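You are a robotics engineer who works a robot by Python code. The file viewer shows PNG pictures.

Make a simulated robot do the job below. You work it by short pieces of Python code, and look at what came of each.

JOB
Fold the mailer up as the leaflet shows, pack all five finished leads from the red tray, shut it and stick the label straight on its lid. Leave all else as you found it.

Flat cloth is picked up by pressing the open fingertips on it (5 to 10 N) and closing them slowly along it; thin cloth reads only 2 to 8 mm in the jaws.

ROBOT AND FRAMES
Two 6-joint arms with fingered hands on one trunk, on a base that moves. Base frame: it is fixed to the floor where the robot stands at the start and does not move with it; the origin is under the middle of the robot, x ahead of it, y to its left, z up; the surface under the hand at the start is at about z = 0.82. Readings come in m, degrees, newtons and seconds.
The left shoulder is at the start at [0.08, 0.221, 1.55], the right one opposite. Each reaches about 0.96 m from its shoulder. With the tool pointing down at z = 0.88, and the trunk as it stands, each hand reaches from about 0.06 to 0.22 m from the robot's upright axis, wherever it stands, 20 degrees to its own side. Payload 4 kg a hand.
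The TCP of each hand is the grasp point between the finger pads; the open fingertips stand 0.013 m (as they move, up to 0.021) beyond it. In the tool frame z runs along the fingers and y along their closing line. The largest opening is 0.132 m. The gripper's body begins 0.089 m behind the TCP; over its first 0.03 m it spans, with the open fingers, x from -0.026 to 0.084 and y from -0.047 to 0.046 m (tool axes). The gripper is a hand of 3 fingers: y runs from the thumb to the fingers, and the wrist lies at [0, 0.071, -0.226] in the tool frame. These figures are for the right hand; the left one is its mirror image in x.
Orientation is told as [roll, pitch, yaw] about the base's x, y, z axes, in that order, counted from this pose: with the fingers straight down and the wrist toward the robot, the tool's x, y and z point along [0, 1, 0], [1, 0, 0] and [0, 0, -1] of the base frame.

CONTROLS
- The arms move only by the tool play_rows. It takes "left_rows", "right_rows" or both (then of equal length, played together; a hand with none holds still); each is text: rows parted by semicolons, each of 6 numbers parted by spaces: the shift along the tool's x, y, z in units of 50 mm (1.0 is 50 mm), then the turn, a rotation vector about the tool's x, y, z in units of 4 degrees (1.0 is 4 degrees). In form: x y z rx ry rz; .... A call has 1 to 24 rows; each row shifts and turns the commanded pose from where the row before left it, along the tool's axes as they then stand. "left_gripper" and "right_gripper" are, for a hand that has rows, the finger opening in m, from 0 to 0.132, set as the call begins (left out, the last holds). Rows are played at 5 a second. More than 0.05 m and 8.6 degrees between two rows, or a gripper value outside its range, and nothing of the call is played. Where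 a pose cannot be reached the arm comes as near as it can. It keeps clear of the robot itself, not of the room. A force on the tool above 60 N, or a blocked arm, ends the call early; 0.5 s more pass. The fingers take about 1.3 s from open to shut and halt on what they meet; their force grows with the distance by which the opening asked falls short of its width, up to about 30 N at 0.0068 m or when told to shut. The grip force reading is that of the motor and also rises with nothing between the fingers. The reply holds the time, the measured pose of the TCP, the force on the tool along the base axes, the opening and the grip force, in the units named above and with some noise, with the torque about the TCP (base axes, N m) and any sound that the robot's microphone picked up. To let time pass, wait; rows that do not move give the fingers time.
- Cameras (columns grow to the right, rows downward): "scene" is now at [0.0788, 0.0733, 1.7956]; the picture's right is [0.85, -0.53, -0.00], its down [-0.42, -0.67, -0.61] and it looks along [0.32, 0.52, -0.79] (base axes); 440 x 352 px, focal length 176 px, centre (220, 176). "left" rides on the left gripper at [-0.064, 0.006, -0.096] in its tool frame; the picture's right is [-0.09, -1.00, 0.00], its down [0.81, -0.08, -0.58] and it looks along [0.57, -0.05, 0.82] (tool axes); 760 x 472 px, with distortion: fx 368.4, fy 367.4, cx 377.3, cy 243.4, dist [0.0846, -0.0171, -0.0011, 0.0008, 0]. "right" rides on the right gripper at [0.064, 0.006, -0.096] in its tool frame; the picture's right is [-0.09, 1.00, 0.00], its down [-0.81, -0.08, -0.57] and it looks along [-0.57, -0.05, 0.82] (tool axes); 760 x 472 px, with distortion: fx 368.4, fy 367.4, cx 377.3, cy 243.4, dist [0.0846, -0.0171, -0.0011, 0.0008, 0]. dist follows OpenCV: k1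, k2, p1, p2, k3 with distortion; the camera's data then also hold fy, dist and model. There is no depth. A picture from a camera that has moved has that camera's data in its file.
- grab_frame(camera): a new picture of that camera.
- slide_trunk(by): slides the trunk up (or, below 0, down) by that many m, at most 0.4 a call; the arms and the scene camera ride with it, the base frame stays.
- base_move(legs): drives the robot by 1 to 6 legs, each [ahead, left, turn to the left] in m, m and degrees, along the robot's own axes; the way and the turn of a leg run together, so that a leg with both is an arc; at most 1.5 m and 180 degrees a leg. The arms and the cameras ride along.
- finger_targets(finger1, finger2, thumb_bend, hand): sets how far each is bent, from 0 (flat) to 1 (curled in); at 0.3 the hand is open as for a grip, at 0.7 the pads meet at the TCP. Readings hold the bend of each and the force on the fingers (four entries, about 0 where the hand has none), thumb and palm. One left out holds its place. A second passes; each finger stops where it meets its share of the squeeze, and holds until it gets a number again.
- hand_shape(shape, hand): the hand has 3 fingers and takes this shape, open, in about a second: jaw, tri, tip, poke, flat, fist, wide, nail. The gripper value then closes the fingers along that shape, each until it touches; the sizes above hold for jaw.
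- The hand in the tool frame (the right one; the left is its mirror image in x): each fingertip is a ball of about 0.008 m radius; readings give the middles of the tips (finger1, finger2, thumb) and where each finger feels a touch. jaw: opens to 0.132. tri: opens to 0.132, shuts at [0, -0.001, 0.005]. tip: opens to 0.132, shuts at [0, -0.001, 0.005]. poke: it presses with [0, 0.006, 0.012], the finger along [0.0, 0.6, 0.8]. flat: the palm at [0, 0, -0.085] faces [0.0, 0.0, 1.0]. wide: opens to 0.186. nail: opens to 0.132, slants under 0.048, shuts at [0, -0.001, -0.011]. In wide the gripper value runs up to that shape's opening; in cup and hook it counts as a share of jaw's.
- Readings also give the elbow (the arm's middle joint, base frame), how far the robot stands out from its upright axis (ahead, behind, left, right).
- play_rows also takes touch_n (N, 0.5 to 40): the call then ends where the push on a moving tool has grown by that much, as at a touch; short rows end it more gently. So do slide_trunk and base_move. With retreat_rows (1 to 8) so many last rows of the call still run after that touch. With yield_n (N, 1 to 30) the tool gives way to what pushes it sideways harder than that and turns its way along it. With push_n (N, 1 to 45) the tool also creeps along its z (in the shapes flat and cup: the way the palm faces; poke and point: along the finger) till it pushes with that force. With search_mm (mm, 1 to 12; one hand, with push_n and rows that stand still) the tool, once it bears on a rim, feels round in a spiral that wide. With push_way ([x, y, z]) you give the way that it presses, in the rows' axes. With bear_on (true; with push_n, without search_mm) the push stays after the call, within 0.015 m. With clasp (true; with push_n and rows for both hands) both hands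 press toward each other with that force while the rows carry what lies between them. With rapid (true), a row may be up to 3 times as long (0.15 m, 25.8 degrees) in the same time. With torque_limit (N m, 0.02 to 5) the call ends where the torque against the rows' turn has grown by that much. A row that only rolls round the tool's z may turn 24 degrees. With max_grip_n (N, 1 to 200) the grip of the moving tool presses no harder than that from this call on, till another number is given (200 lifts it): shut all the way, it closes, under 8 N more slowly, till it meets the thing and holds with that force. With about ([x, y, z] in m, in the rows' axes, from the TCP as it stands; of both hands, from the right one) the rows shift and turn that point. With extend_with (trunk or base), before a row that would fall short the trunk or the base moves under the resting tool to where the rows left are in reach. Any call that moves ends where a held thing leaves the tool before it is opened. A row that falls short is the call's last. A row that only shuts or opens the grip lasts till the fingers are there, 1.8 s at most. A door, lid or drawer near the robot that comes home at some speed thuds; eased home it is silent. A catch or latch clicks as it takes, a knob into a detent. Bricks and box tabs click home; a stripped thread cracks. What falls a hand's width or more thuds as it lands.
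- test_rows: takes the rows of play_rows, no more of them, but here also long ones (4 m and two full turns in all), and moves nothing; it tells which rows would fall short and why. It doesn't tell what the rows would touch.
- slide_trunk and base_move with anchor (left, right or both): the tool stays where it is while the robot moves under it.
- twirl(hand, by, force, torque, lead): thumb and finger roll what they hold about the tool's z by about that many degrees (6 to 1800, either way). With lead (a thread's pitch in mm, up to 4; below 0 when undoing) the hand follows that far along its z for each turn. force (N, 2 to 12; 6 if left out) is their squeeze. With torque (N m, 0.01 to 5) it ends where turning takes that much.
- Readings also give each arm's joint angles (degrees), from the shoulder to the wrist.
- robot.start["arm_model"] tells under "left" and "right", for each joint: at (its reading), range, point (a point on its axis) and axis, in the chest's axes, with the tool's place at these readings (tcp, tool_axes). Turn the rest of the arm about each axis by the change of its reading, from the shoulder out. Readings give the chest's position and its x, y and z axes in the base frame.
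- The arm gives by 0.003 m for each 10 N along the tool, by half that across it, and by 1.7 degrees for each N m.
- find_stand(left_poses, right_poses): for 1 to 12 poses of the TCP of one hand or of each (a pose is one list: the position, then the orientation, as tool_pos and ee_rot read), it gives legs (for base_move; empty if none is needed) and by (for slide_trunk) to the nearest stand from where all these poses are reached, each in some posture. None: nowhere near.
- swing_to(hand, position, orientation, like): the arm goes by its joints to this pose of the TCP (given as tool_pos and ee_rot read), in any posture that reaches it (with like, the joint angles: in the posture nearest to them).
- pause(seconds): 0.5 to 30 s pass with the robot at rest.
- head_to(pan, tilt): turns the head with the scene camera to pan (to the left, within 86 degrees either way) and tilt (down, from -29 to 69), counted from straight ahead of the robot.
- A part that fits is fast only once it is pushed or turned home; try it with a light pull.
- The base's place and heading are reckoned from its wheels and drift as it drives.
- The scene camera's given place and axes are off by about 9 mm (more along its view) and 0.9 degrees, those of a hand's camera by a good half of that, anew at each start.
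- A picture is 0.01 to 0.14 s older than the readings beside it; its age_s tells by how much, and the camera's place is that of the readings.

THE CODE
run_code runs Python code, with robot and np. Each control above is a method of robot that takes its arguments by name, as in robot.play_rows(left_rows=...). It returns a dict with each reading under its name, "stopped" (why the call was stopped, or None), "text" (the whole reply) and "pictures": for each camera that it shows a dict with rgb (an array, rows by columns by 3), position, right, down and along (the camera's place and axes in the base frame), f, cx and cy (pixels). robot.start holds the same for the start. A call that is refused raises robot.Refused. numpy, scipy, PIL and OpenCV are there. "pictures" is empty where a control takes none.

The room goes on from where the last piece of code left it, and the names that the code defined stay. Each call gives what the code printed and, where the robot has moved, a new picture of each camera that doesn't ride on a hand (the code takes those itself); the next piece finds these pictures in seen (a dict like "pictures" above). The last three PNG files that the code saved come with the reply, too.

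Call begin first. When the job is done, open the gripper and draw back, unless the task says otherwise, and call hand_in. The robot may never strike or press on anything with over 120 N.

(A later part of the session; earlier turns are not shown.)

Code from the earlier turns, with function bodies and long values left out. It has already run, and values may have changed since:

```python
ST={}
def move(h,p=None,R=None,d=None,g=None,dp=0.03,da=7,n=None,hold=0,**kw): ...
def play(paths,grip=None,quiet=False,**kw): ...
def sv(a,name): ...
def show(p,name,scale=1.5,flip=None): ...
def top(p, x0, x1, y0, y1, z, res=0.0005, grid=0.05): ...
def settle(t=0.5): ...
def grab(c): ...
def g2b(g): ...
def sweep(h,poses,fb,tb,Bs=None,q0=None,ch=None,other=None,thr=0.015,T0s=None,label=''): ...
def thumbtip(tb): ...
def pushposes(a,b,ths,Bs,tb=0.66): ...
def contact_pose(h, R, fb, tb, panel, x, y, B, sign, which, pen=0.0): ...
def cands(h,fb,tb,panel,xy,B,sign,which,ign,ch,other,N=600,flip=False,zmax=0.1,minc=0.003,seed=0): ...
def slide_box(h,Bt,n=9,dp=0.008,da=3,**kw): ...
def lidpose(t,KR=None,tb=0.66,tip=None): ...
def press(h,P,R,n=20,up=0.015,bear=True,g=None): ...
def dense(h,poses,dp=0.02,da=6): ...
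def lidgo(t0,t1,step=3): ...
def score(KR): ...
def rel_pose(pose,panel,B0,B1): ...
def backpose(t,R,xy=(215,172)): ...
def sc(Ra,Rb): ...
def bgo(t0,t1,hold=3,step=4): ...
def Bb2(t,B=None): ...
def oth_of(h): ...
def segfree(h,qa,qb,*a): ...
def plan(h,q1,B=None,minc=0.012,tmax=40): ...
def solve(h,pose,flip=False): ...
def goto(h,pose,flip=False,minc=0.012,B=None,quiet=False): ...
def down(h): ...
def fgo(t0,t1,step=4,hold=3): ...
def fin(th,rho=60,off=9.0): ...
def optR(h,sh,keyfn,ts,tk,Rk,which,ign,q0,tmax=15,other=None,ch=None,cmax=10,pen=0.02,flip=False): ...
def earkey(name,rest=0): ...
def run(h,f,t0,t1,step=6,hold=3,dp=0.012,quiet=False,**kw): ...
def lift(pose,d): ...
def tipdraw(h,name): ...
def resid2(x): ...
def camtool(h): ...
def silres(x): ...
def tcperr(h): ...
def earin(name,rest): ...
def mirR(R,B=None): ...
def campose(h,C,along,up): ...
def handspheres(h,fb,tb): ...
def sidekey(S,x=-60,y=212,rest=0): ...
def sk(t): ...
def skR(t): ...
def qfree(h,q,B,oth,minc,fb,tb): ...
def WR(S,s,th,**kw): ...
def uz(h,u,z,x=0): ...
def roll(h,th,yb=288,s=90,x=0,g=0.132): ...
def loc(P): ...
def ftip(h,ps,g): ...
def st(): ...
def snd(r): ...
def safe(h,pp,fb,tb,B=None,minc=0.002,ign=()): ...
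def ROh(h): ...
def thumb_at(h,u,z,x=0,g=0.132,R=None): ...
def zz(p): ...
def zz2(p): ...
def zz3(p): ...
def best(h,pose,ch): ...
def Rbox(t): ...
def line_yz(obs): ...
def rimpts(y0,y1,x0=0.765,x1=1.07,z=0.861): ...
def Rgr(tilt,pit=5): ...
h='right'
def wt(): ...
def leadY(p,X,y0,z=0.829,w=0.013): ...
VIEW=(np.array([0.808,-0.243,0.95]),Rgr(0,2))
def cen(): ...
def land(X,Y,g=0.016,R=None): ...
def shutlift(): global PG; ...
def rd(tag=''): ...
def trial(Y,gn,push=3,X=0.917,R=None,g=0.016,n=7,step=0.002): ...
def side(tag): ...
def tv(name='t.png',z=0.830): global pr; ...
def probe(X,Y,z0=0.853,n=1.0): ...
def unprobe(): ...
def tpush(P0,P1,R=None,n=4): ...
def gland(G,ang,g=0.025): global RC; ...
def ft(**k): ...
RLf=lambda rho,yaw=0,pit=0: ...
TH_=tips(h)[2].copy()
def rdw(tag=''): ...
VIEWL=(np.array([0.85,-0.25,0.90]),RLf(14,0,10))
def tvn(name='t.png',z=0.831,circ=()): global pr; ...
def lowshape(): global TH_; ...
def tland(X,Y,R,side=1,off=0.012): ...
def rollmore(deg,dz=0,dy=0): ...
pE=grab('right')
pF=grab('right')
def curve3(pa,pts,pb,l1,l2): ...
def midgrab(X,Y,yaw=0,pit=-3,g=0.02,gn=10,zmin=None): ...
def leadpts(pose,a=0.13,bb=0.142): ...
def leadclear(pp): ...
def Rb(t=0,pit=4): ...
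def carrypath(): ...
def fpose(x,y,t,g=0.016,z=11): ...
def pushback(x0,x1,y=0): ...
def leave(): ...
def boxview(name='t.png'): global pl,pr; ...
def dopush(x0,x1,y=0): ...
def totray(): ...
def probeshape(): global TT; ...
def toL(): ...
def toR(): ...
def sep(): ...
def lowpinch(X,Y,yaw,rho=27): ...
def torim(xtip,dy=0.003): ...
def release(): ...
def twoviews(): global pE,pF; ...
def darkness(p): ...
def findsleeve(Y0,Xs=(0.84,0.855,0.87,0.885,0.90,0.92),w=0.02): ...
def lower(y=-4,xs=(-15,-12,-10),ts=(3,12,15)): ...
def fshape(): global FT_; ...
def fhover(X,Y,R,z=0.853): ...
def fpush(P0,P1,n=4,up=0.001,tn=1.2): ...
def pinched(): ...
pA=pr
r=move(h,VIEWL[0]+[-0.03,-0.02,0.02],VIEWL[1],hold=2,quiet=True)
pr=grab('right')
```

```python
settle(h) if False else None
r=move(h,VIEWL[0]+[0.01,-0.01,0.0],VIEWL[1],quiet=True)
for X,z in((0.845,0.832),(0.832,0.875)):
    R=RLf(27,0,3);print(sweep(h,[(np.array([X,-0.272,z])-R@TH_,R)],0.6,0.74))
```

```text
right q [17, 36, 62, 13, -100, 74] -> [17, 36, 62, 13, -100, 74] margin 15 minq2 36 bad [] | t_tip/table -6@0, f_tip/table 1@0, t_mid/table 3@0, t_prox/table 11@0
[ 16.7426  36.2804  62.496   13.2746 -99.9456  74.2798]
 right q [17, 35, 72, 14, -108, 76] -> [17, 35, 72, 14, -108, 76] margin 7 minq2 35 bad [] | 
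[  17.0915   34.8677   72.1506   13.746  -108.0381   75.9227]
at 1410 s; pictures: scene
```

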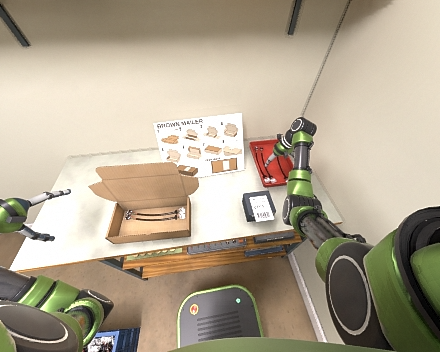

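```python
ok=lowpinch(0.840,-0.2835,0);print(ok)
pr=grab('right');show(pr,'r.png',1.5)
```

```text
[[0.0352, 0.006], [0.0357, 0.005], [0.0062, -0.0054]]
!! stopped in row 11 (right hand): the force on the tool changed by as much as was asked; the commanded pose now lies on the row's line, as far along as the tool got
landed tips [[854.3, -299.3, 835.0], [830.9, -299.2, 834.1], [842.8, -274.7, 833.9]] touch None ff [0.0, 0.1, 0.0, 0.1, 0.1] F [ 0.4 -0.5 -0.1]
shut tips [[854.0, -297.0, 833.6], [830.7, -297.9, 833.0], [842.8, -274.7, 834.4]] touch [[853.6, -290.2, 831.5], [830.8, -291.3, 830.5], [842.3, -282.6, 830.5]] ff [1.1, 0.6, 0.0, 0.0, 0.5] F [ 0.2 -0.7  1.7]
sep 22.8 0.9
rolled tips [[853.8, -297.1, 833.7], [830.5, -297.0, 834.0], [842.5, -274.8, 834.5]] touch [[854.0, -290.2, 831.3], None, [842.7, -281.3, 831.7]] ff [1.2, 0.2, 0.0, 0.0, 0.5] F [ 0.  -1.   1.8]
shut tips [[855.0, -294.6, 832.4], [831.4, -294.2, 833.1], [842.9, -273.8, 833.9]] touch [[855.5, -289.5, 831.2], [831.4, -289.3, 830.1], [842.5, -280.4, 829.2]] ff [1.5, 1.7, 0.0, 0.0, 1.5] F [-0.1 -1.   1.9]
sep 20.7 2.3
True
at 1422 s; pictures: scene, r.png
```

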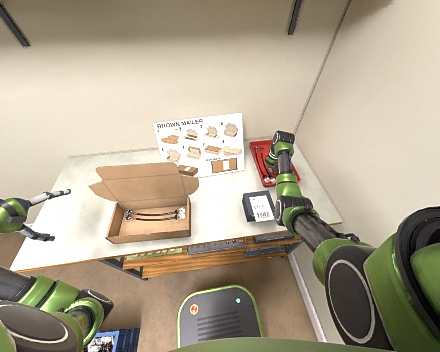

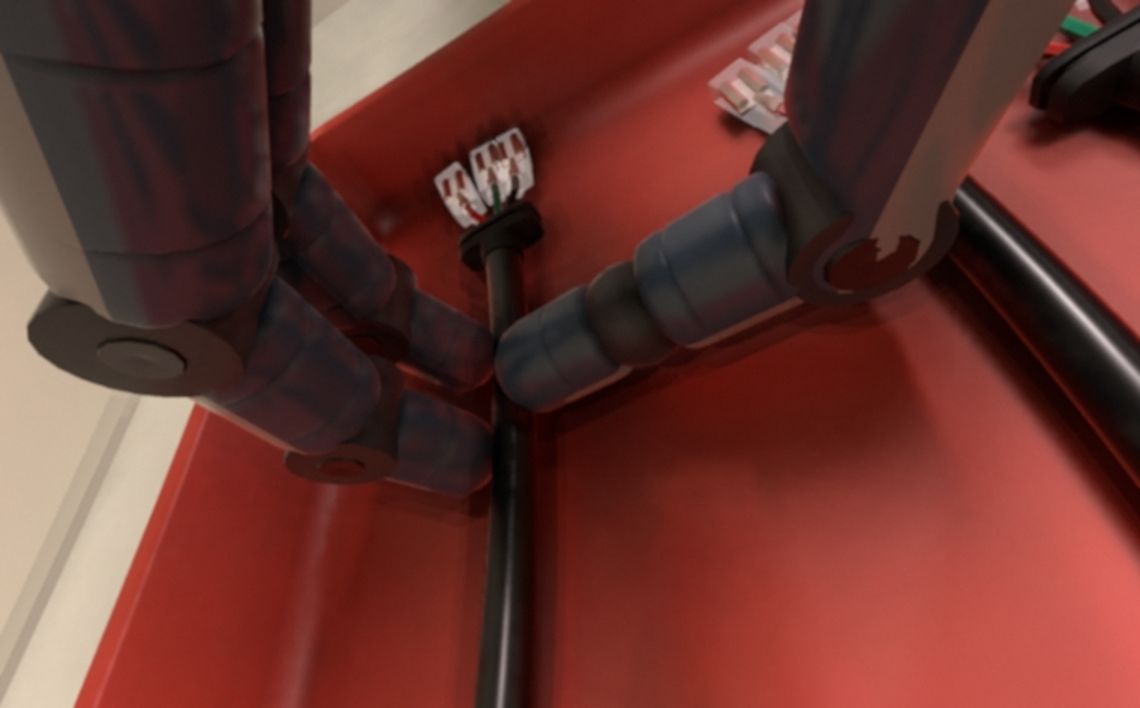

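```python
def torim(xtip,dy=0.002,back=0.0,zup=0.869,xend=0.748):
    P,R=ST[h];zt=wt()[:2,2].mean();up=zup-zt;pull=xend-xtip
    pp=[(P+[back*min(1,k*3),0,up*k],R) for k in (0.12,0.3,0.55,0.8,1.0)]
    n=max(2,int(np.ceil(abs(pull-back)/0.011)))
    pp+=[(P+np.array([back+(pull-back)*(i+1)/n,dy*(i+1)/n,up]),R) for i in range(n)]
    pp+=[(P+np.array([pull,dy,up-d]),R) for d in (0.006,zup-0.858)]
    r=play({h:pp},quiet=True);rdw('rim');return r
r=torim(0.758,back=0.002);print(r['stopped'])
pr=grab('right');show(pr,'r.png',1.5)
```

```text
rim tips [[847.1, -294.1, 857.4], [822.3, -294.0, 858.8], [833.8, -273.6, 859.6]] touch [[844.7, -287.7, 854.9], [822.2, -288.5, 855.4], [832.3, -279.8, 851.8]] ff [0.7, 1.1, 0.1, 0.1, 2.1] F [ 0.4 -0.4 -0.3]
None
at 1424 s; pictures: scene, r.png
```

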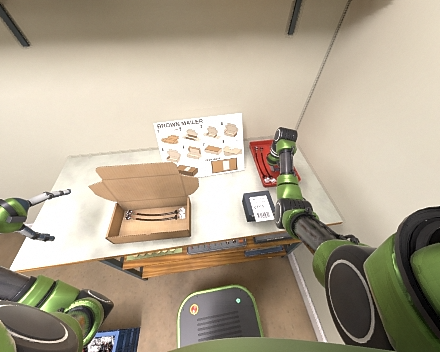

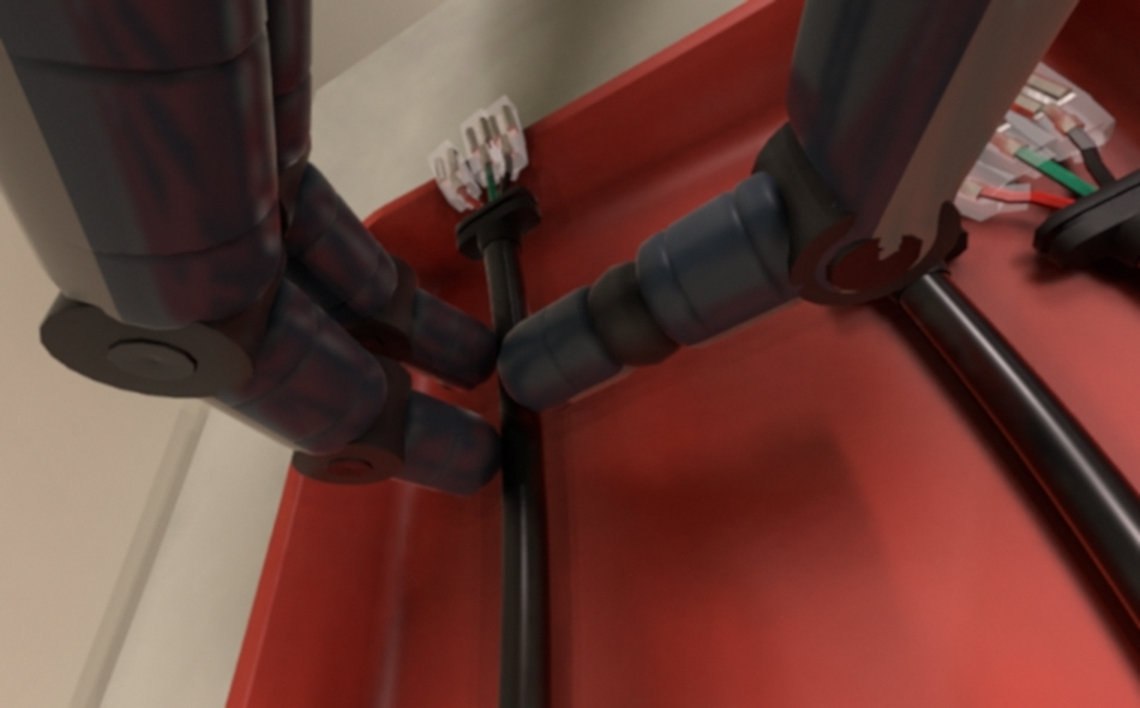

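```python
release();toR();twoviews();S=findsleeve(-0.285,Xs=(0.83,0.85,0.865,0.88,0.895,0.91));print(S)
```

```text
right n 30 min [ 0.8033 -0.2634  0.9322] max [ 0.9318 -0.2127  0.9734]
[[ 0.83   -0.2821  0.8471]
 [ 0.85   -0.284   0.8431]
 [ 0.865  -0.2856  0.8408]
 [ 0.88   -0.2874  0.8377]
 [ 0.895  -0.2892  0.836 ]
 [ 0.91   -0.2912  0.8351]]
at 1439 s; pictures: scene, r.png, r2.png
```

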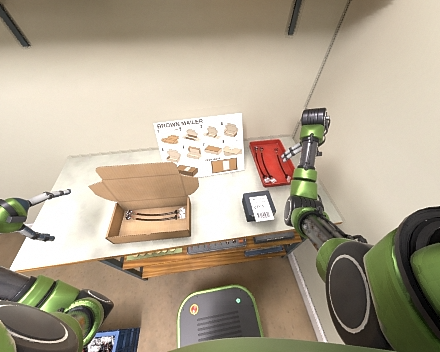

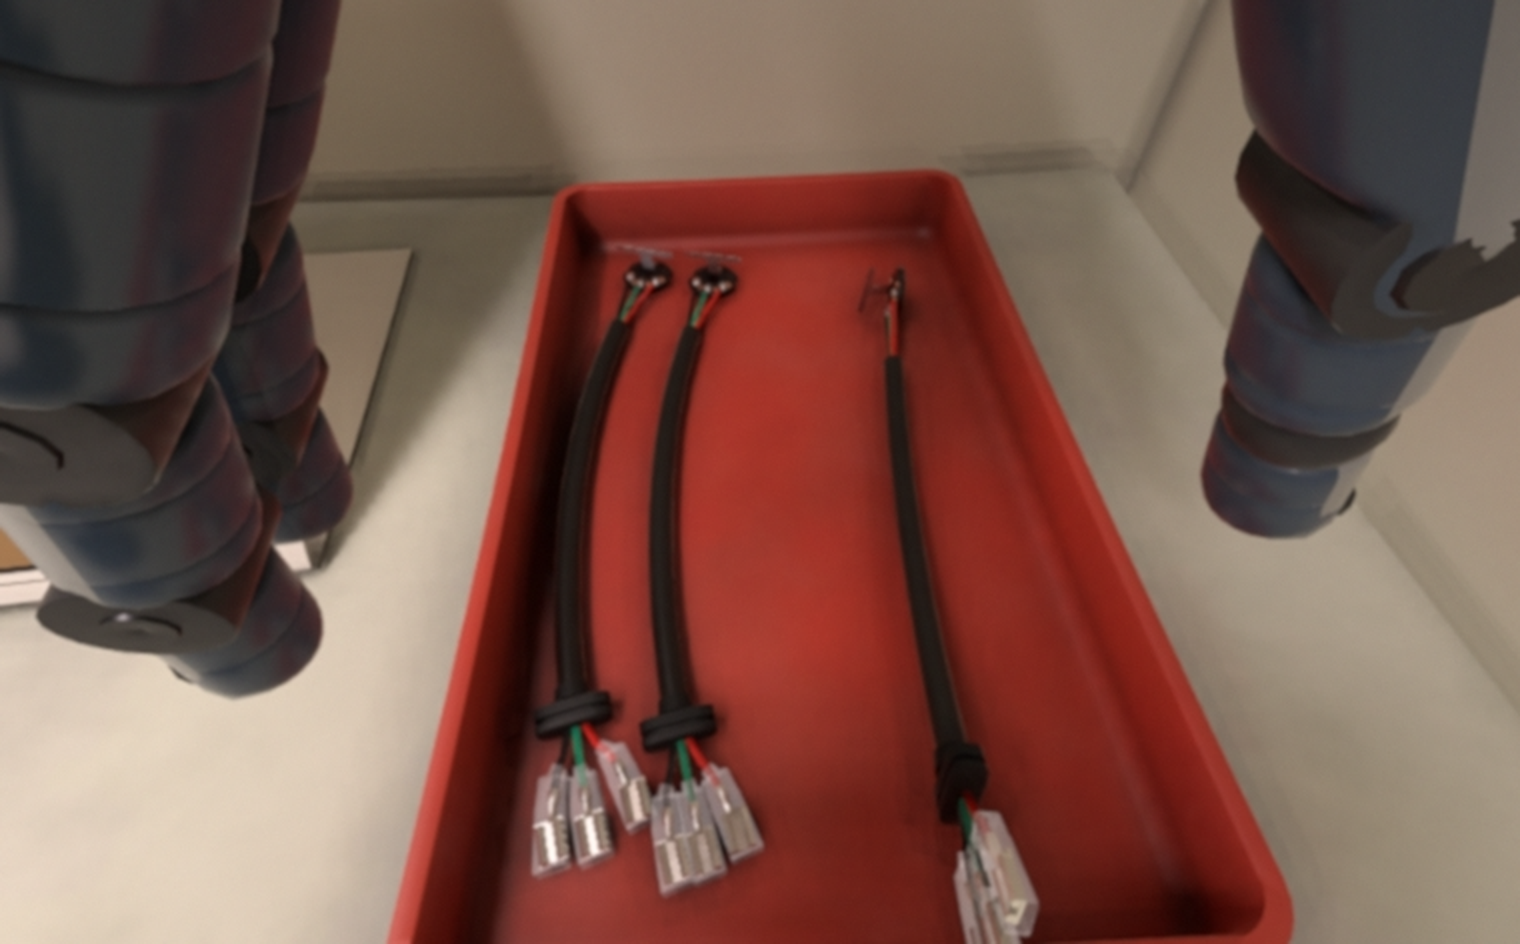

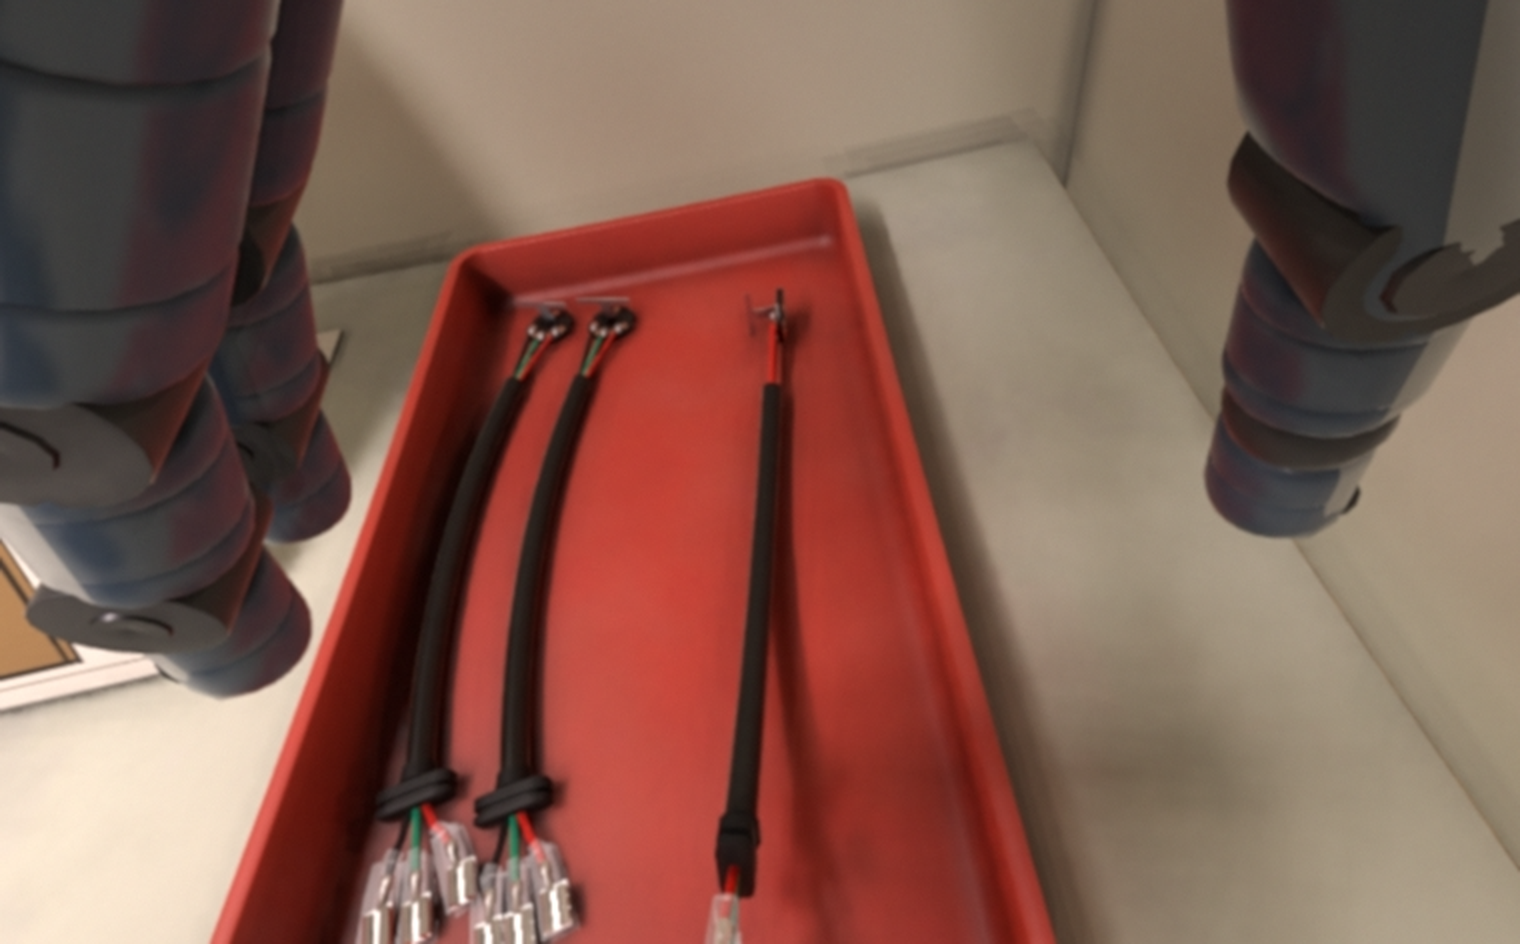

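```python
midgrab(0.877,-0.287,-6.8)
pr=grab('right');show(pr,'r.png',1.5)
```

```text
!! stopped in row 10 (right hand): the force on the tool changed by as much as was asked; the commanded pose now lies on the row's line, as far along as the tool got
landed tips [[865.3, -270.4, 836.0], [889.5, -271.8, 834.9], [872.9, -307.4, 835.4]] touch [None, None, [877.8, -309.9, 824.6]] ff [0.0, 0.0, 0.0, 0.1, 0.7] F [0.2 0.8 0.3]
shut tips [[865.0, -278.5, 835.7], [888.5, -280.1, 833.9], [874.7, -300.3, 835.3]] touch [[865.4, -283.1, 836.8], [888.2, -286.4, 834.4], [874.4, -293.3, 835.4]] ff [4.6, 4.7, 0.1, 0.0, 9.4] F [0.6 0.3 0.4]
9.9
0 tips [[865.1, -277.4, 840.2], [888.5, -278.9, 838.4], [874.7, -299.2, 839.8]] touch [[865.4, -282.3, 841.2], [888.7, -285.5, 838.6], [875.8, -293.1, 840.0]] ff [4.7, 4.7, 0.0, 0.0, 9.4] F [ 0.2  0.1 -0.1]
1 tips [[864.0, -277.4, 847.5], [887.4, -279.0, 845.7], [873.6, -299.2, 847.1]] touch [[864.1, -282.4, 848.4], [886.4, -285.3, 845.9], [873.9, -292.4, 847.7]] ff [4.6, 4.7, 0.1, 0.0, 9.4] F [0.8 0.3 0.7]
2 tips [[864.5, -278.7, 853.2], [887.9, -280.2, 851.4], [874.1, -300.5, 852.8]] touch [[864.9, -283.8, 854.0], [887.8, -286.8, 851.1], [875.7, -293.3, 853.5]] ff [4.7, 4.8, 0.1, 0.1, 9.5] F [ 0.3 -0.7 -0.5]
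at 1449 s; pictures: scene, r.png
```

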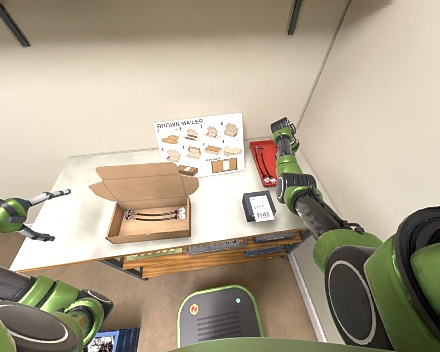

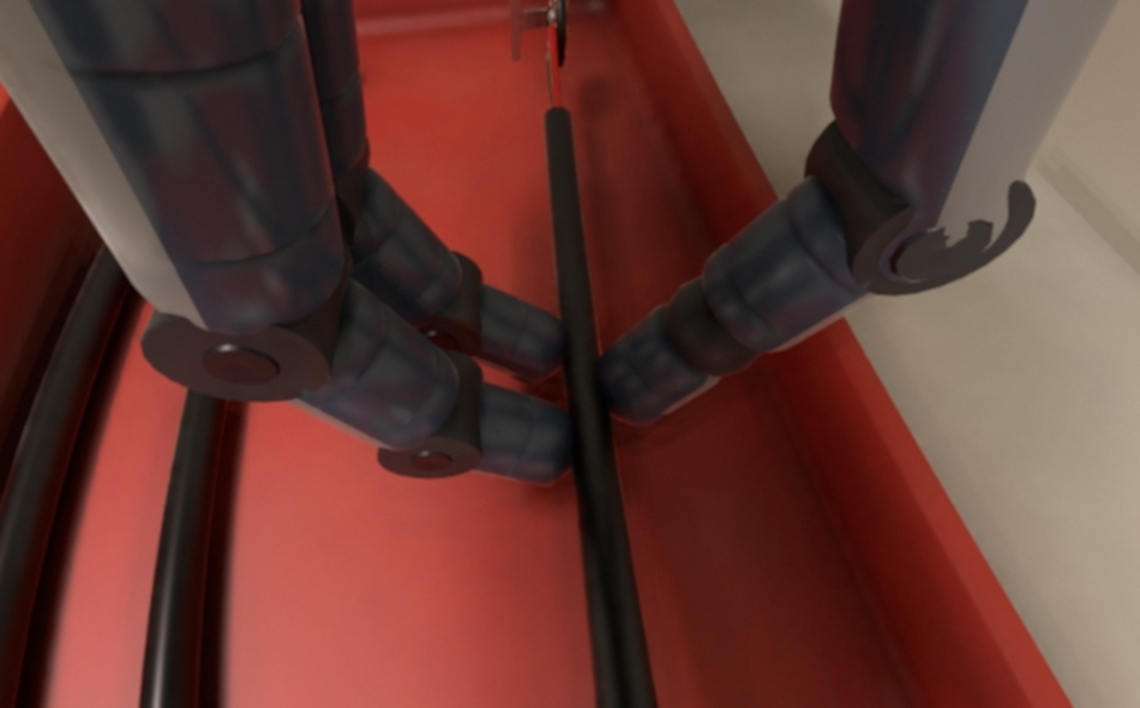

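```python
bb=g2b(0.005);pp=carrypath();print(leadclear(pp))
r=play({h:safe(h,pp,bb,bb,minc=0.0,ign=('table','tray'))},quiet=True);print(r['stopped']);st()
if not r['stopped']:
    r=lower(y=-3,xs=(-18,-18,-18),ts=(3,13,17))
pr=grab('right');pl=grab('left');show(pr,'r.png',1.5)
```

```text
{'tray': (np.float64(0.031), 0)}
None
tcp [ -6.6  -4.2 117.6] f [-16.4 -15.7 112. ] [-16.8   8.4 113.3] t [  3.9  -4.1 113.9] F [-0.5  0.  -1.2] ff [4.5, 4.5, 0.0, 0.0, 9.1, 0.0] gap 0.0048 M [-0.04, 0.01, -0.01] []
 right q [-54, 29, 91, -30, -93, -131] -> [-49, 31, 76, -16, -90, -128] margin 22 minq2 28 bad [] | 
[ -48.9961   31.1081   76.4212  -15.9697  -90.4491 -128.4647]
None
tcp [-16.9  -2.7  29.5] f [-28.  -14.3  26.9] [-28.    9.8  28.3] t [-8.  -2.7 22.9] F [-0.1 -0.6  0.2] ff [3.9, 4.6, 0.1, 0.0, 8.8, 0.0] gap 0.0041 M [0.01, 0.0, 0.01] []
!! stopped in row 6 (right hand): the force on the tool changed by as much as was asked; the commanded pose now lies on the row's line, as far along as the tool got
stopped in row 6 (right hand): the force on the tool changed by as much as was asked; the commanded pose now lies on the row's line, as far along as the tool got
tcp [-17.5  -2.1  17.6] f [-28.5 -13.7  15.2] [-28.6  10.4  16.4] t [-8.6 -2.1 11. ] F [-0.9 -0.3  0.3] ff [4.1, 4.9, 0.1, 0.1, 9.7, 0.0] gap 0.0041 M [-0.03, -0.01, 0.01] []
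at 1464 s; pictures: scene, r.png
```

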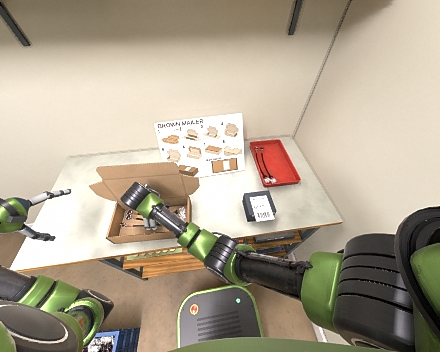

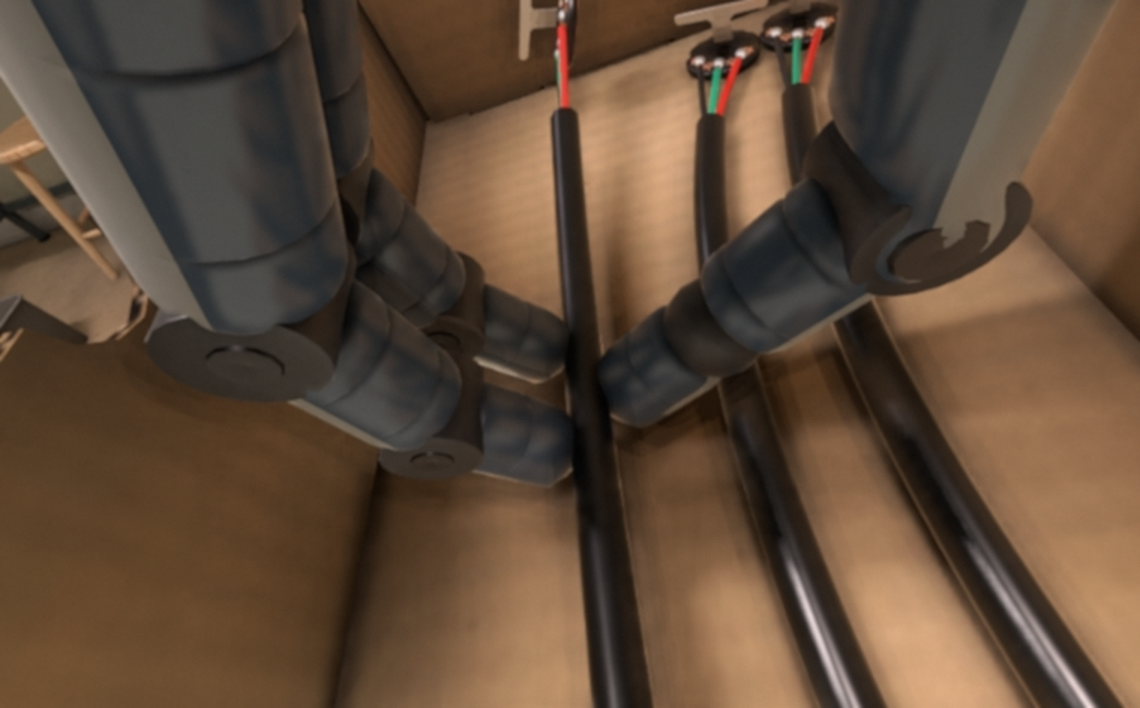

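```python
r=move(h,d=[-0.001,0,0.003],n=1,quiet=True)
r=move(h,g=0.02,hold=5,quiet=True);st()
pr=grab('right');show(pr,'r.png',1.5)
bb=g2b(0.02);leave();boxview()
```

```text
tcp [-17.1  -2.8  20.6] f [-35.9 -14.8  19.2] [-36.5   9.8  21.6] t [ 0.  -2.4 11.2] F [ 0.2 -1.  -0.2] ff [0.1, 0.0, 0.1, 0.0, 0.2, 0.0] gap 0.0185 M [-0.03, -0.01, 0.01] []
at 1471 s; pictures: scene, r.png, t.png
```

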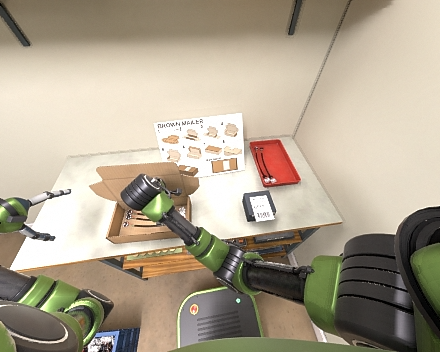

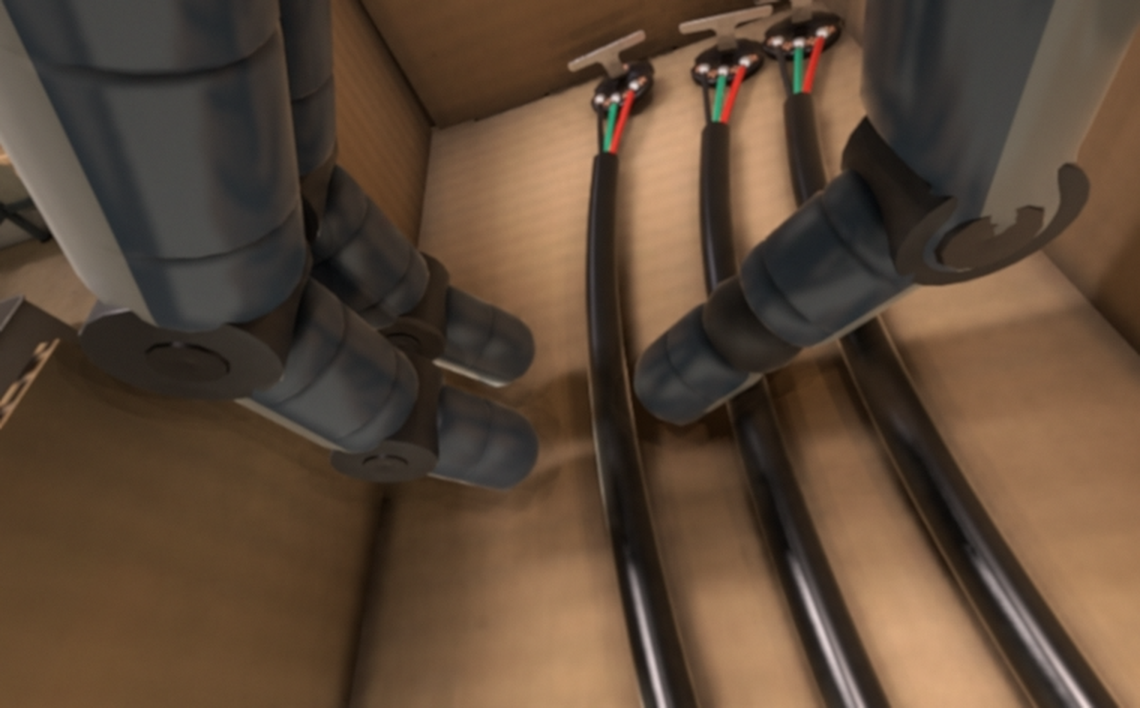

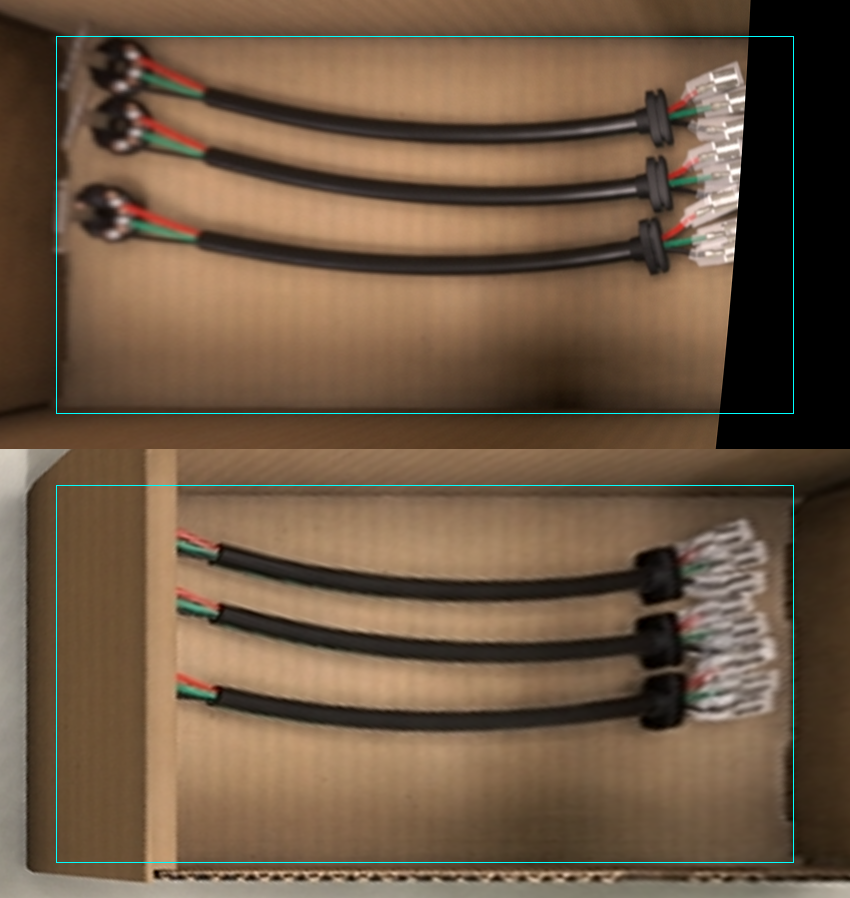

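```python
totray();r=move(h,*VIEW,g=0.132,hold=4,quiet=True);tv('t0.png')
ft(thumb_bend=1.0,finger1=0.3,finger2=0.3)
RF=Rgr(12,0)
print(sweep(h,[(np.array([0.90,-0.186,0.833])-RF@FT_,RF)],0.3,0.74))
fhover(0.90,-0.187,RF)
pr=grab('right');show(pr,'r.png',1.5);print(wt())
```

```text
right q [8, 47, 43, -52, -85, -94] -> [8, 47, 43, -52, -85, -94] margin 30 minq2 47 bad [] | f_tip/table 2@0, f_mid/tray 9@0, f_tip/tray 11@0
[  7.5778  47.4625  42.6609 -51.848  -84.5397 -94.4735]
[[ 0.8868 -0.1865  0.852 ]
 [ 0.9105 -0.1861  0.8516]
 [ 0.8984 -0.2262  0.8921]]
at 1484 s; pictures: scene, t0.png, r.png
```

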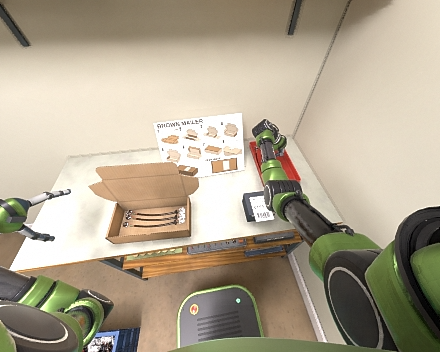

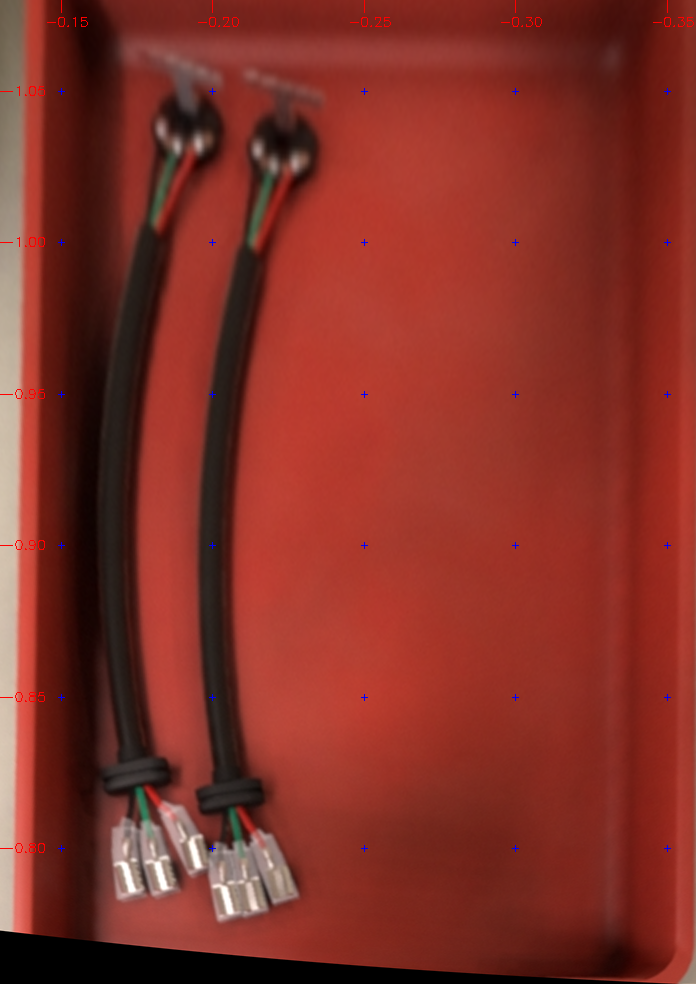

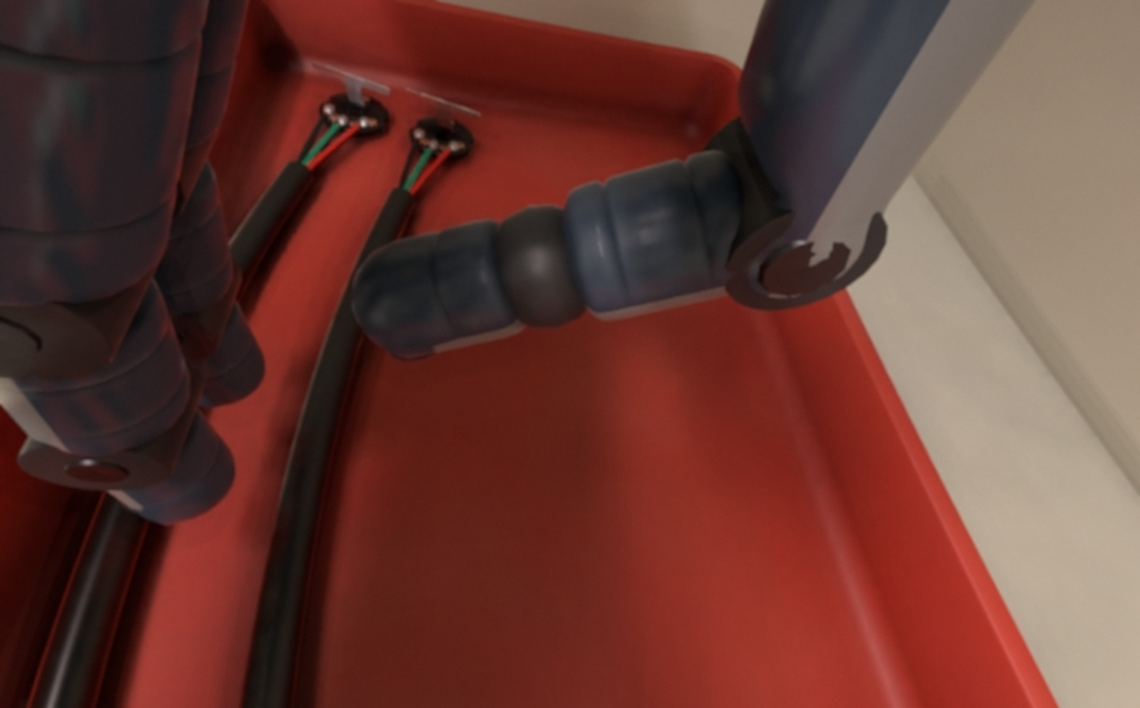

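```python
fpush((0.90,-0.186),(0.90,-0.262))
r=move(h,*VIEW,quiet=True);r=move(h,g=0.132,hold=5,quiet=True);tv()
```

```text
!! stopped in row 9 (right hand): the force on the tool changed by as much as was asked; the commanded pose now lies on the row's line, as far along as the tool got
down [[0.8892, -0.1878, 0.8322], [0.9129, -0.1875, 0.8318]] [ 0.014  -0.3159  0.5   ]
pushed [ 0.9022 -0.2621  0.8324] [ 0.151  0.165 -0.3  ]
at 1497 s; pictures: scene, t.png
```

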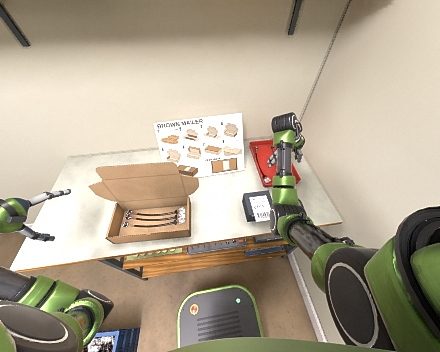

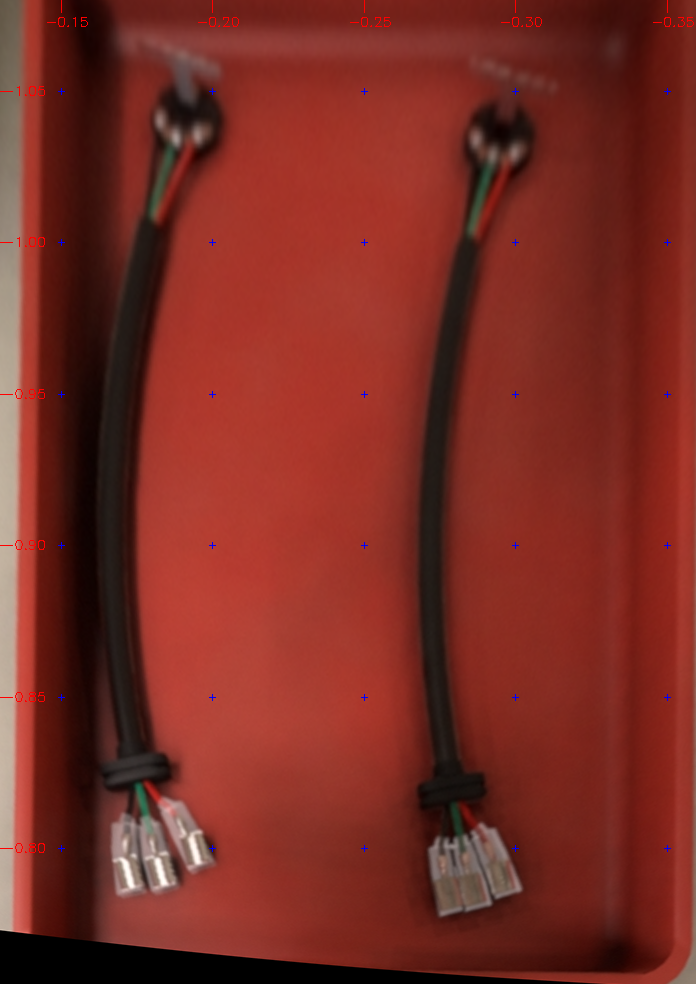

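```python
toL()
ok=lowpinch(0.860,-0.2735,4);print(ok)
pr=grab('right');show(pr,'r.png',1.5)
```

```text
right n 29 min [ 0.8158 -0.2669  0.9291] max [ 0.9264 -0.2226  0.9695]
[[0.034, 0.0047], [0.0342, 0.0047], [0.006, -0.0041]]
!! stopped in row 11 (right hand): the force on the tool changed by as much as was asked; the commanded pose now lies on the row's line, as far along as the tool got
landed tips [[872.4, -285.5, 837.2], [848.3, -288.1, 837.0], [858.7, -259.0, 834.8]] touch None ff [0.0, 0.0, 0.0, 0.0, 0.0] F [ 0.7 -0.6 -1. ]
shut tips [[872.1, -280.9, 834.2], [847.9, -282.1, 833.7], [858.8, -259.1, 835.2]] touch [[871.4, -274.4, 830.6], [847.2, -275.4, 830.8], [858.8, -267.2, 831.1]] ff [0.8, 0.6, 0.0, 0.1, 0.5] F [ 0.3 -0.6  1.9]
sep 22.5 1.1
rolled tips [[871.7, -282.6, 833.7], [848.1, -283.9, 832.3], [858.8, -260.8, 834.5]] touch [[871.9, -275.8, 830.5], [846.7, -277.5, 829.2], [858.9, -268.2, 831.7]] ff [0.4, 0.7, 0.1, 0.0, 1.0] F [ 0.8 -0.4  0.7]
shut tips [[870.8, -282.0, 832.3], [847.2, -283.4, 832.3], [858.7, -261.0, 834.8]] touch [[870.8, -276.1, 830.8], [848.2, -277.3, 829.6], [859.0, -268.7, 829.2]] ff [1.3, 1.4, 0.0, 0.0, 1.4] F [-0.3 -0.8  2.3]
sep 21.8 2.2
True
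at 1519 s; pictures: scene, r.png
```

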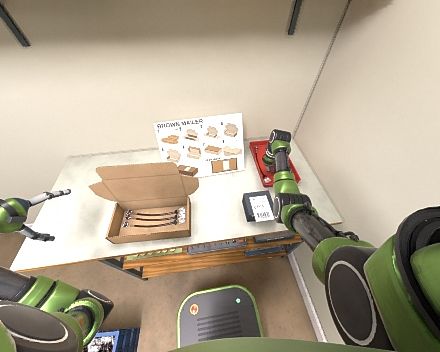

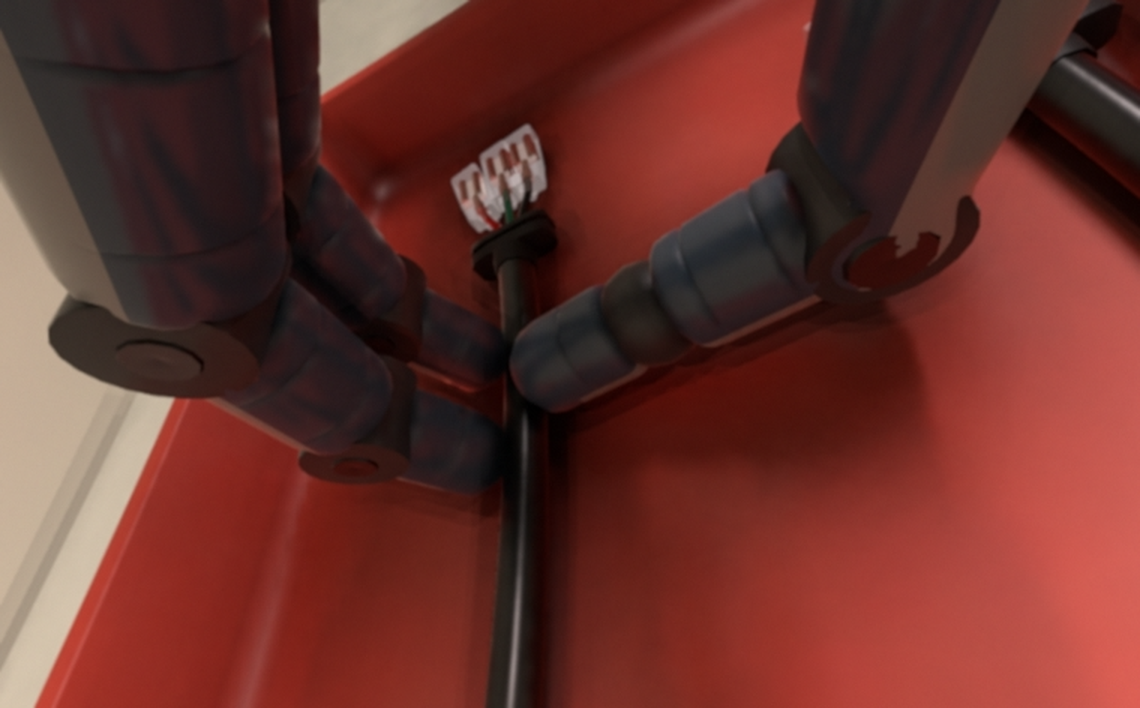

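```python
r=torim(0.778,dy=0.0);print(r['stopped'])
pr=grab('right');show(pr,'r.png',1.5)
```

```text
rim tips [[839.5, -276.6, 856.3], [816.0, -279.9, 856.3], [826.1, -257.9, 858.8]] touch [[838.6, -272.4, 851.9], [815.6, -273.2, 853.7], [821.8, -264.4, 850.7]] ff [0.9, 0.8, 0.0, 0.0, 1.5] F [ 0.7  0.6 -0.5]
None
at 1522 s; pictures: scene, r.png
```

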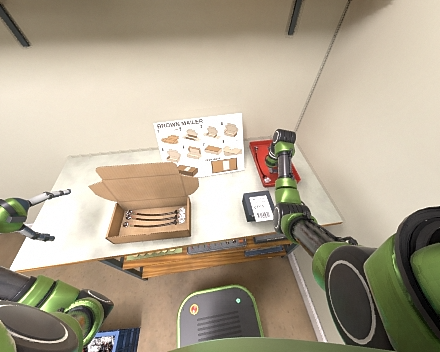

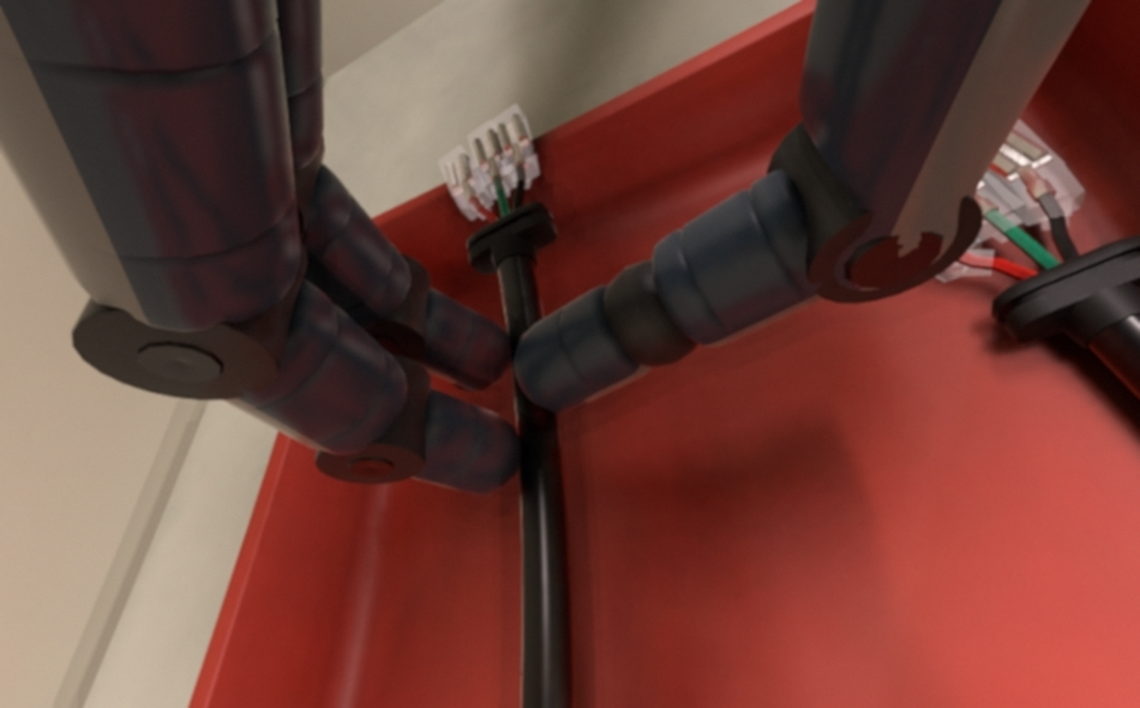

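```python
release();toR();twoviews();S=findsleeve(-0.275,Xs=(0.83,0.85,0.865,0.88,0.895,0.91));print(S)
show(pE,'r.png',1.2);show(pF,'r2.png',1.2)
```

```text
right n 30 min [ 0.8032 -0.2643  0.9318] max [ 0.9311 -0.2142  0.9738]
[[ 0.83   -0.2697  0.845 ]
 [ 0.85   -0.2706  0.8403]
 [ 0.865  -0.2714  0.8374]
 [ 0.88   -0.2725  0.8353]
 [ 0.895  -0.2734  0.8341]
 [ 0.91   -0.2745  0.8321]]
at 1536 s; pictures: scene, r.png, r2.png
```

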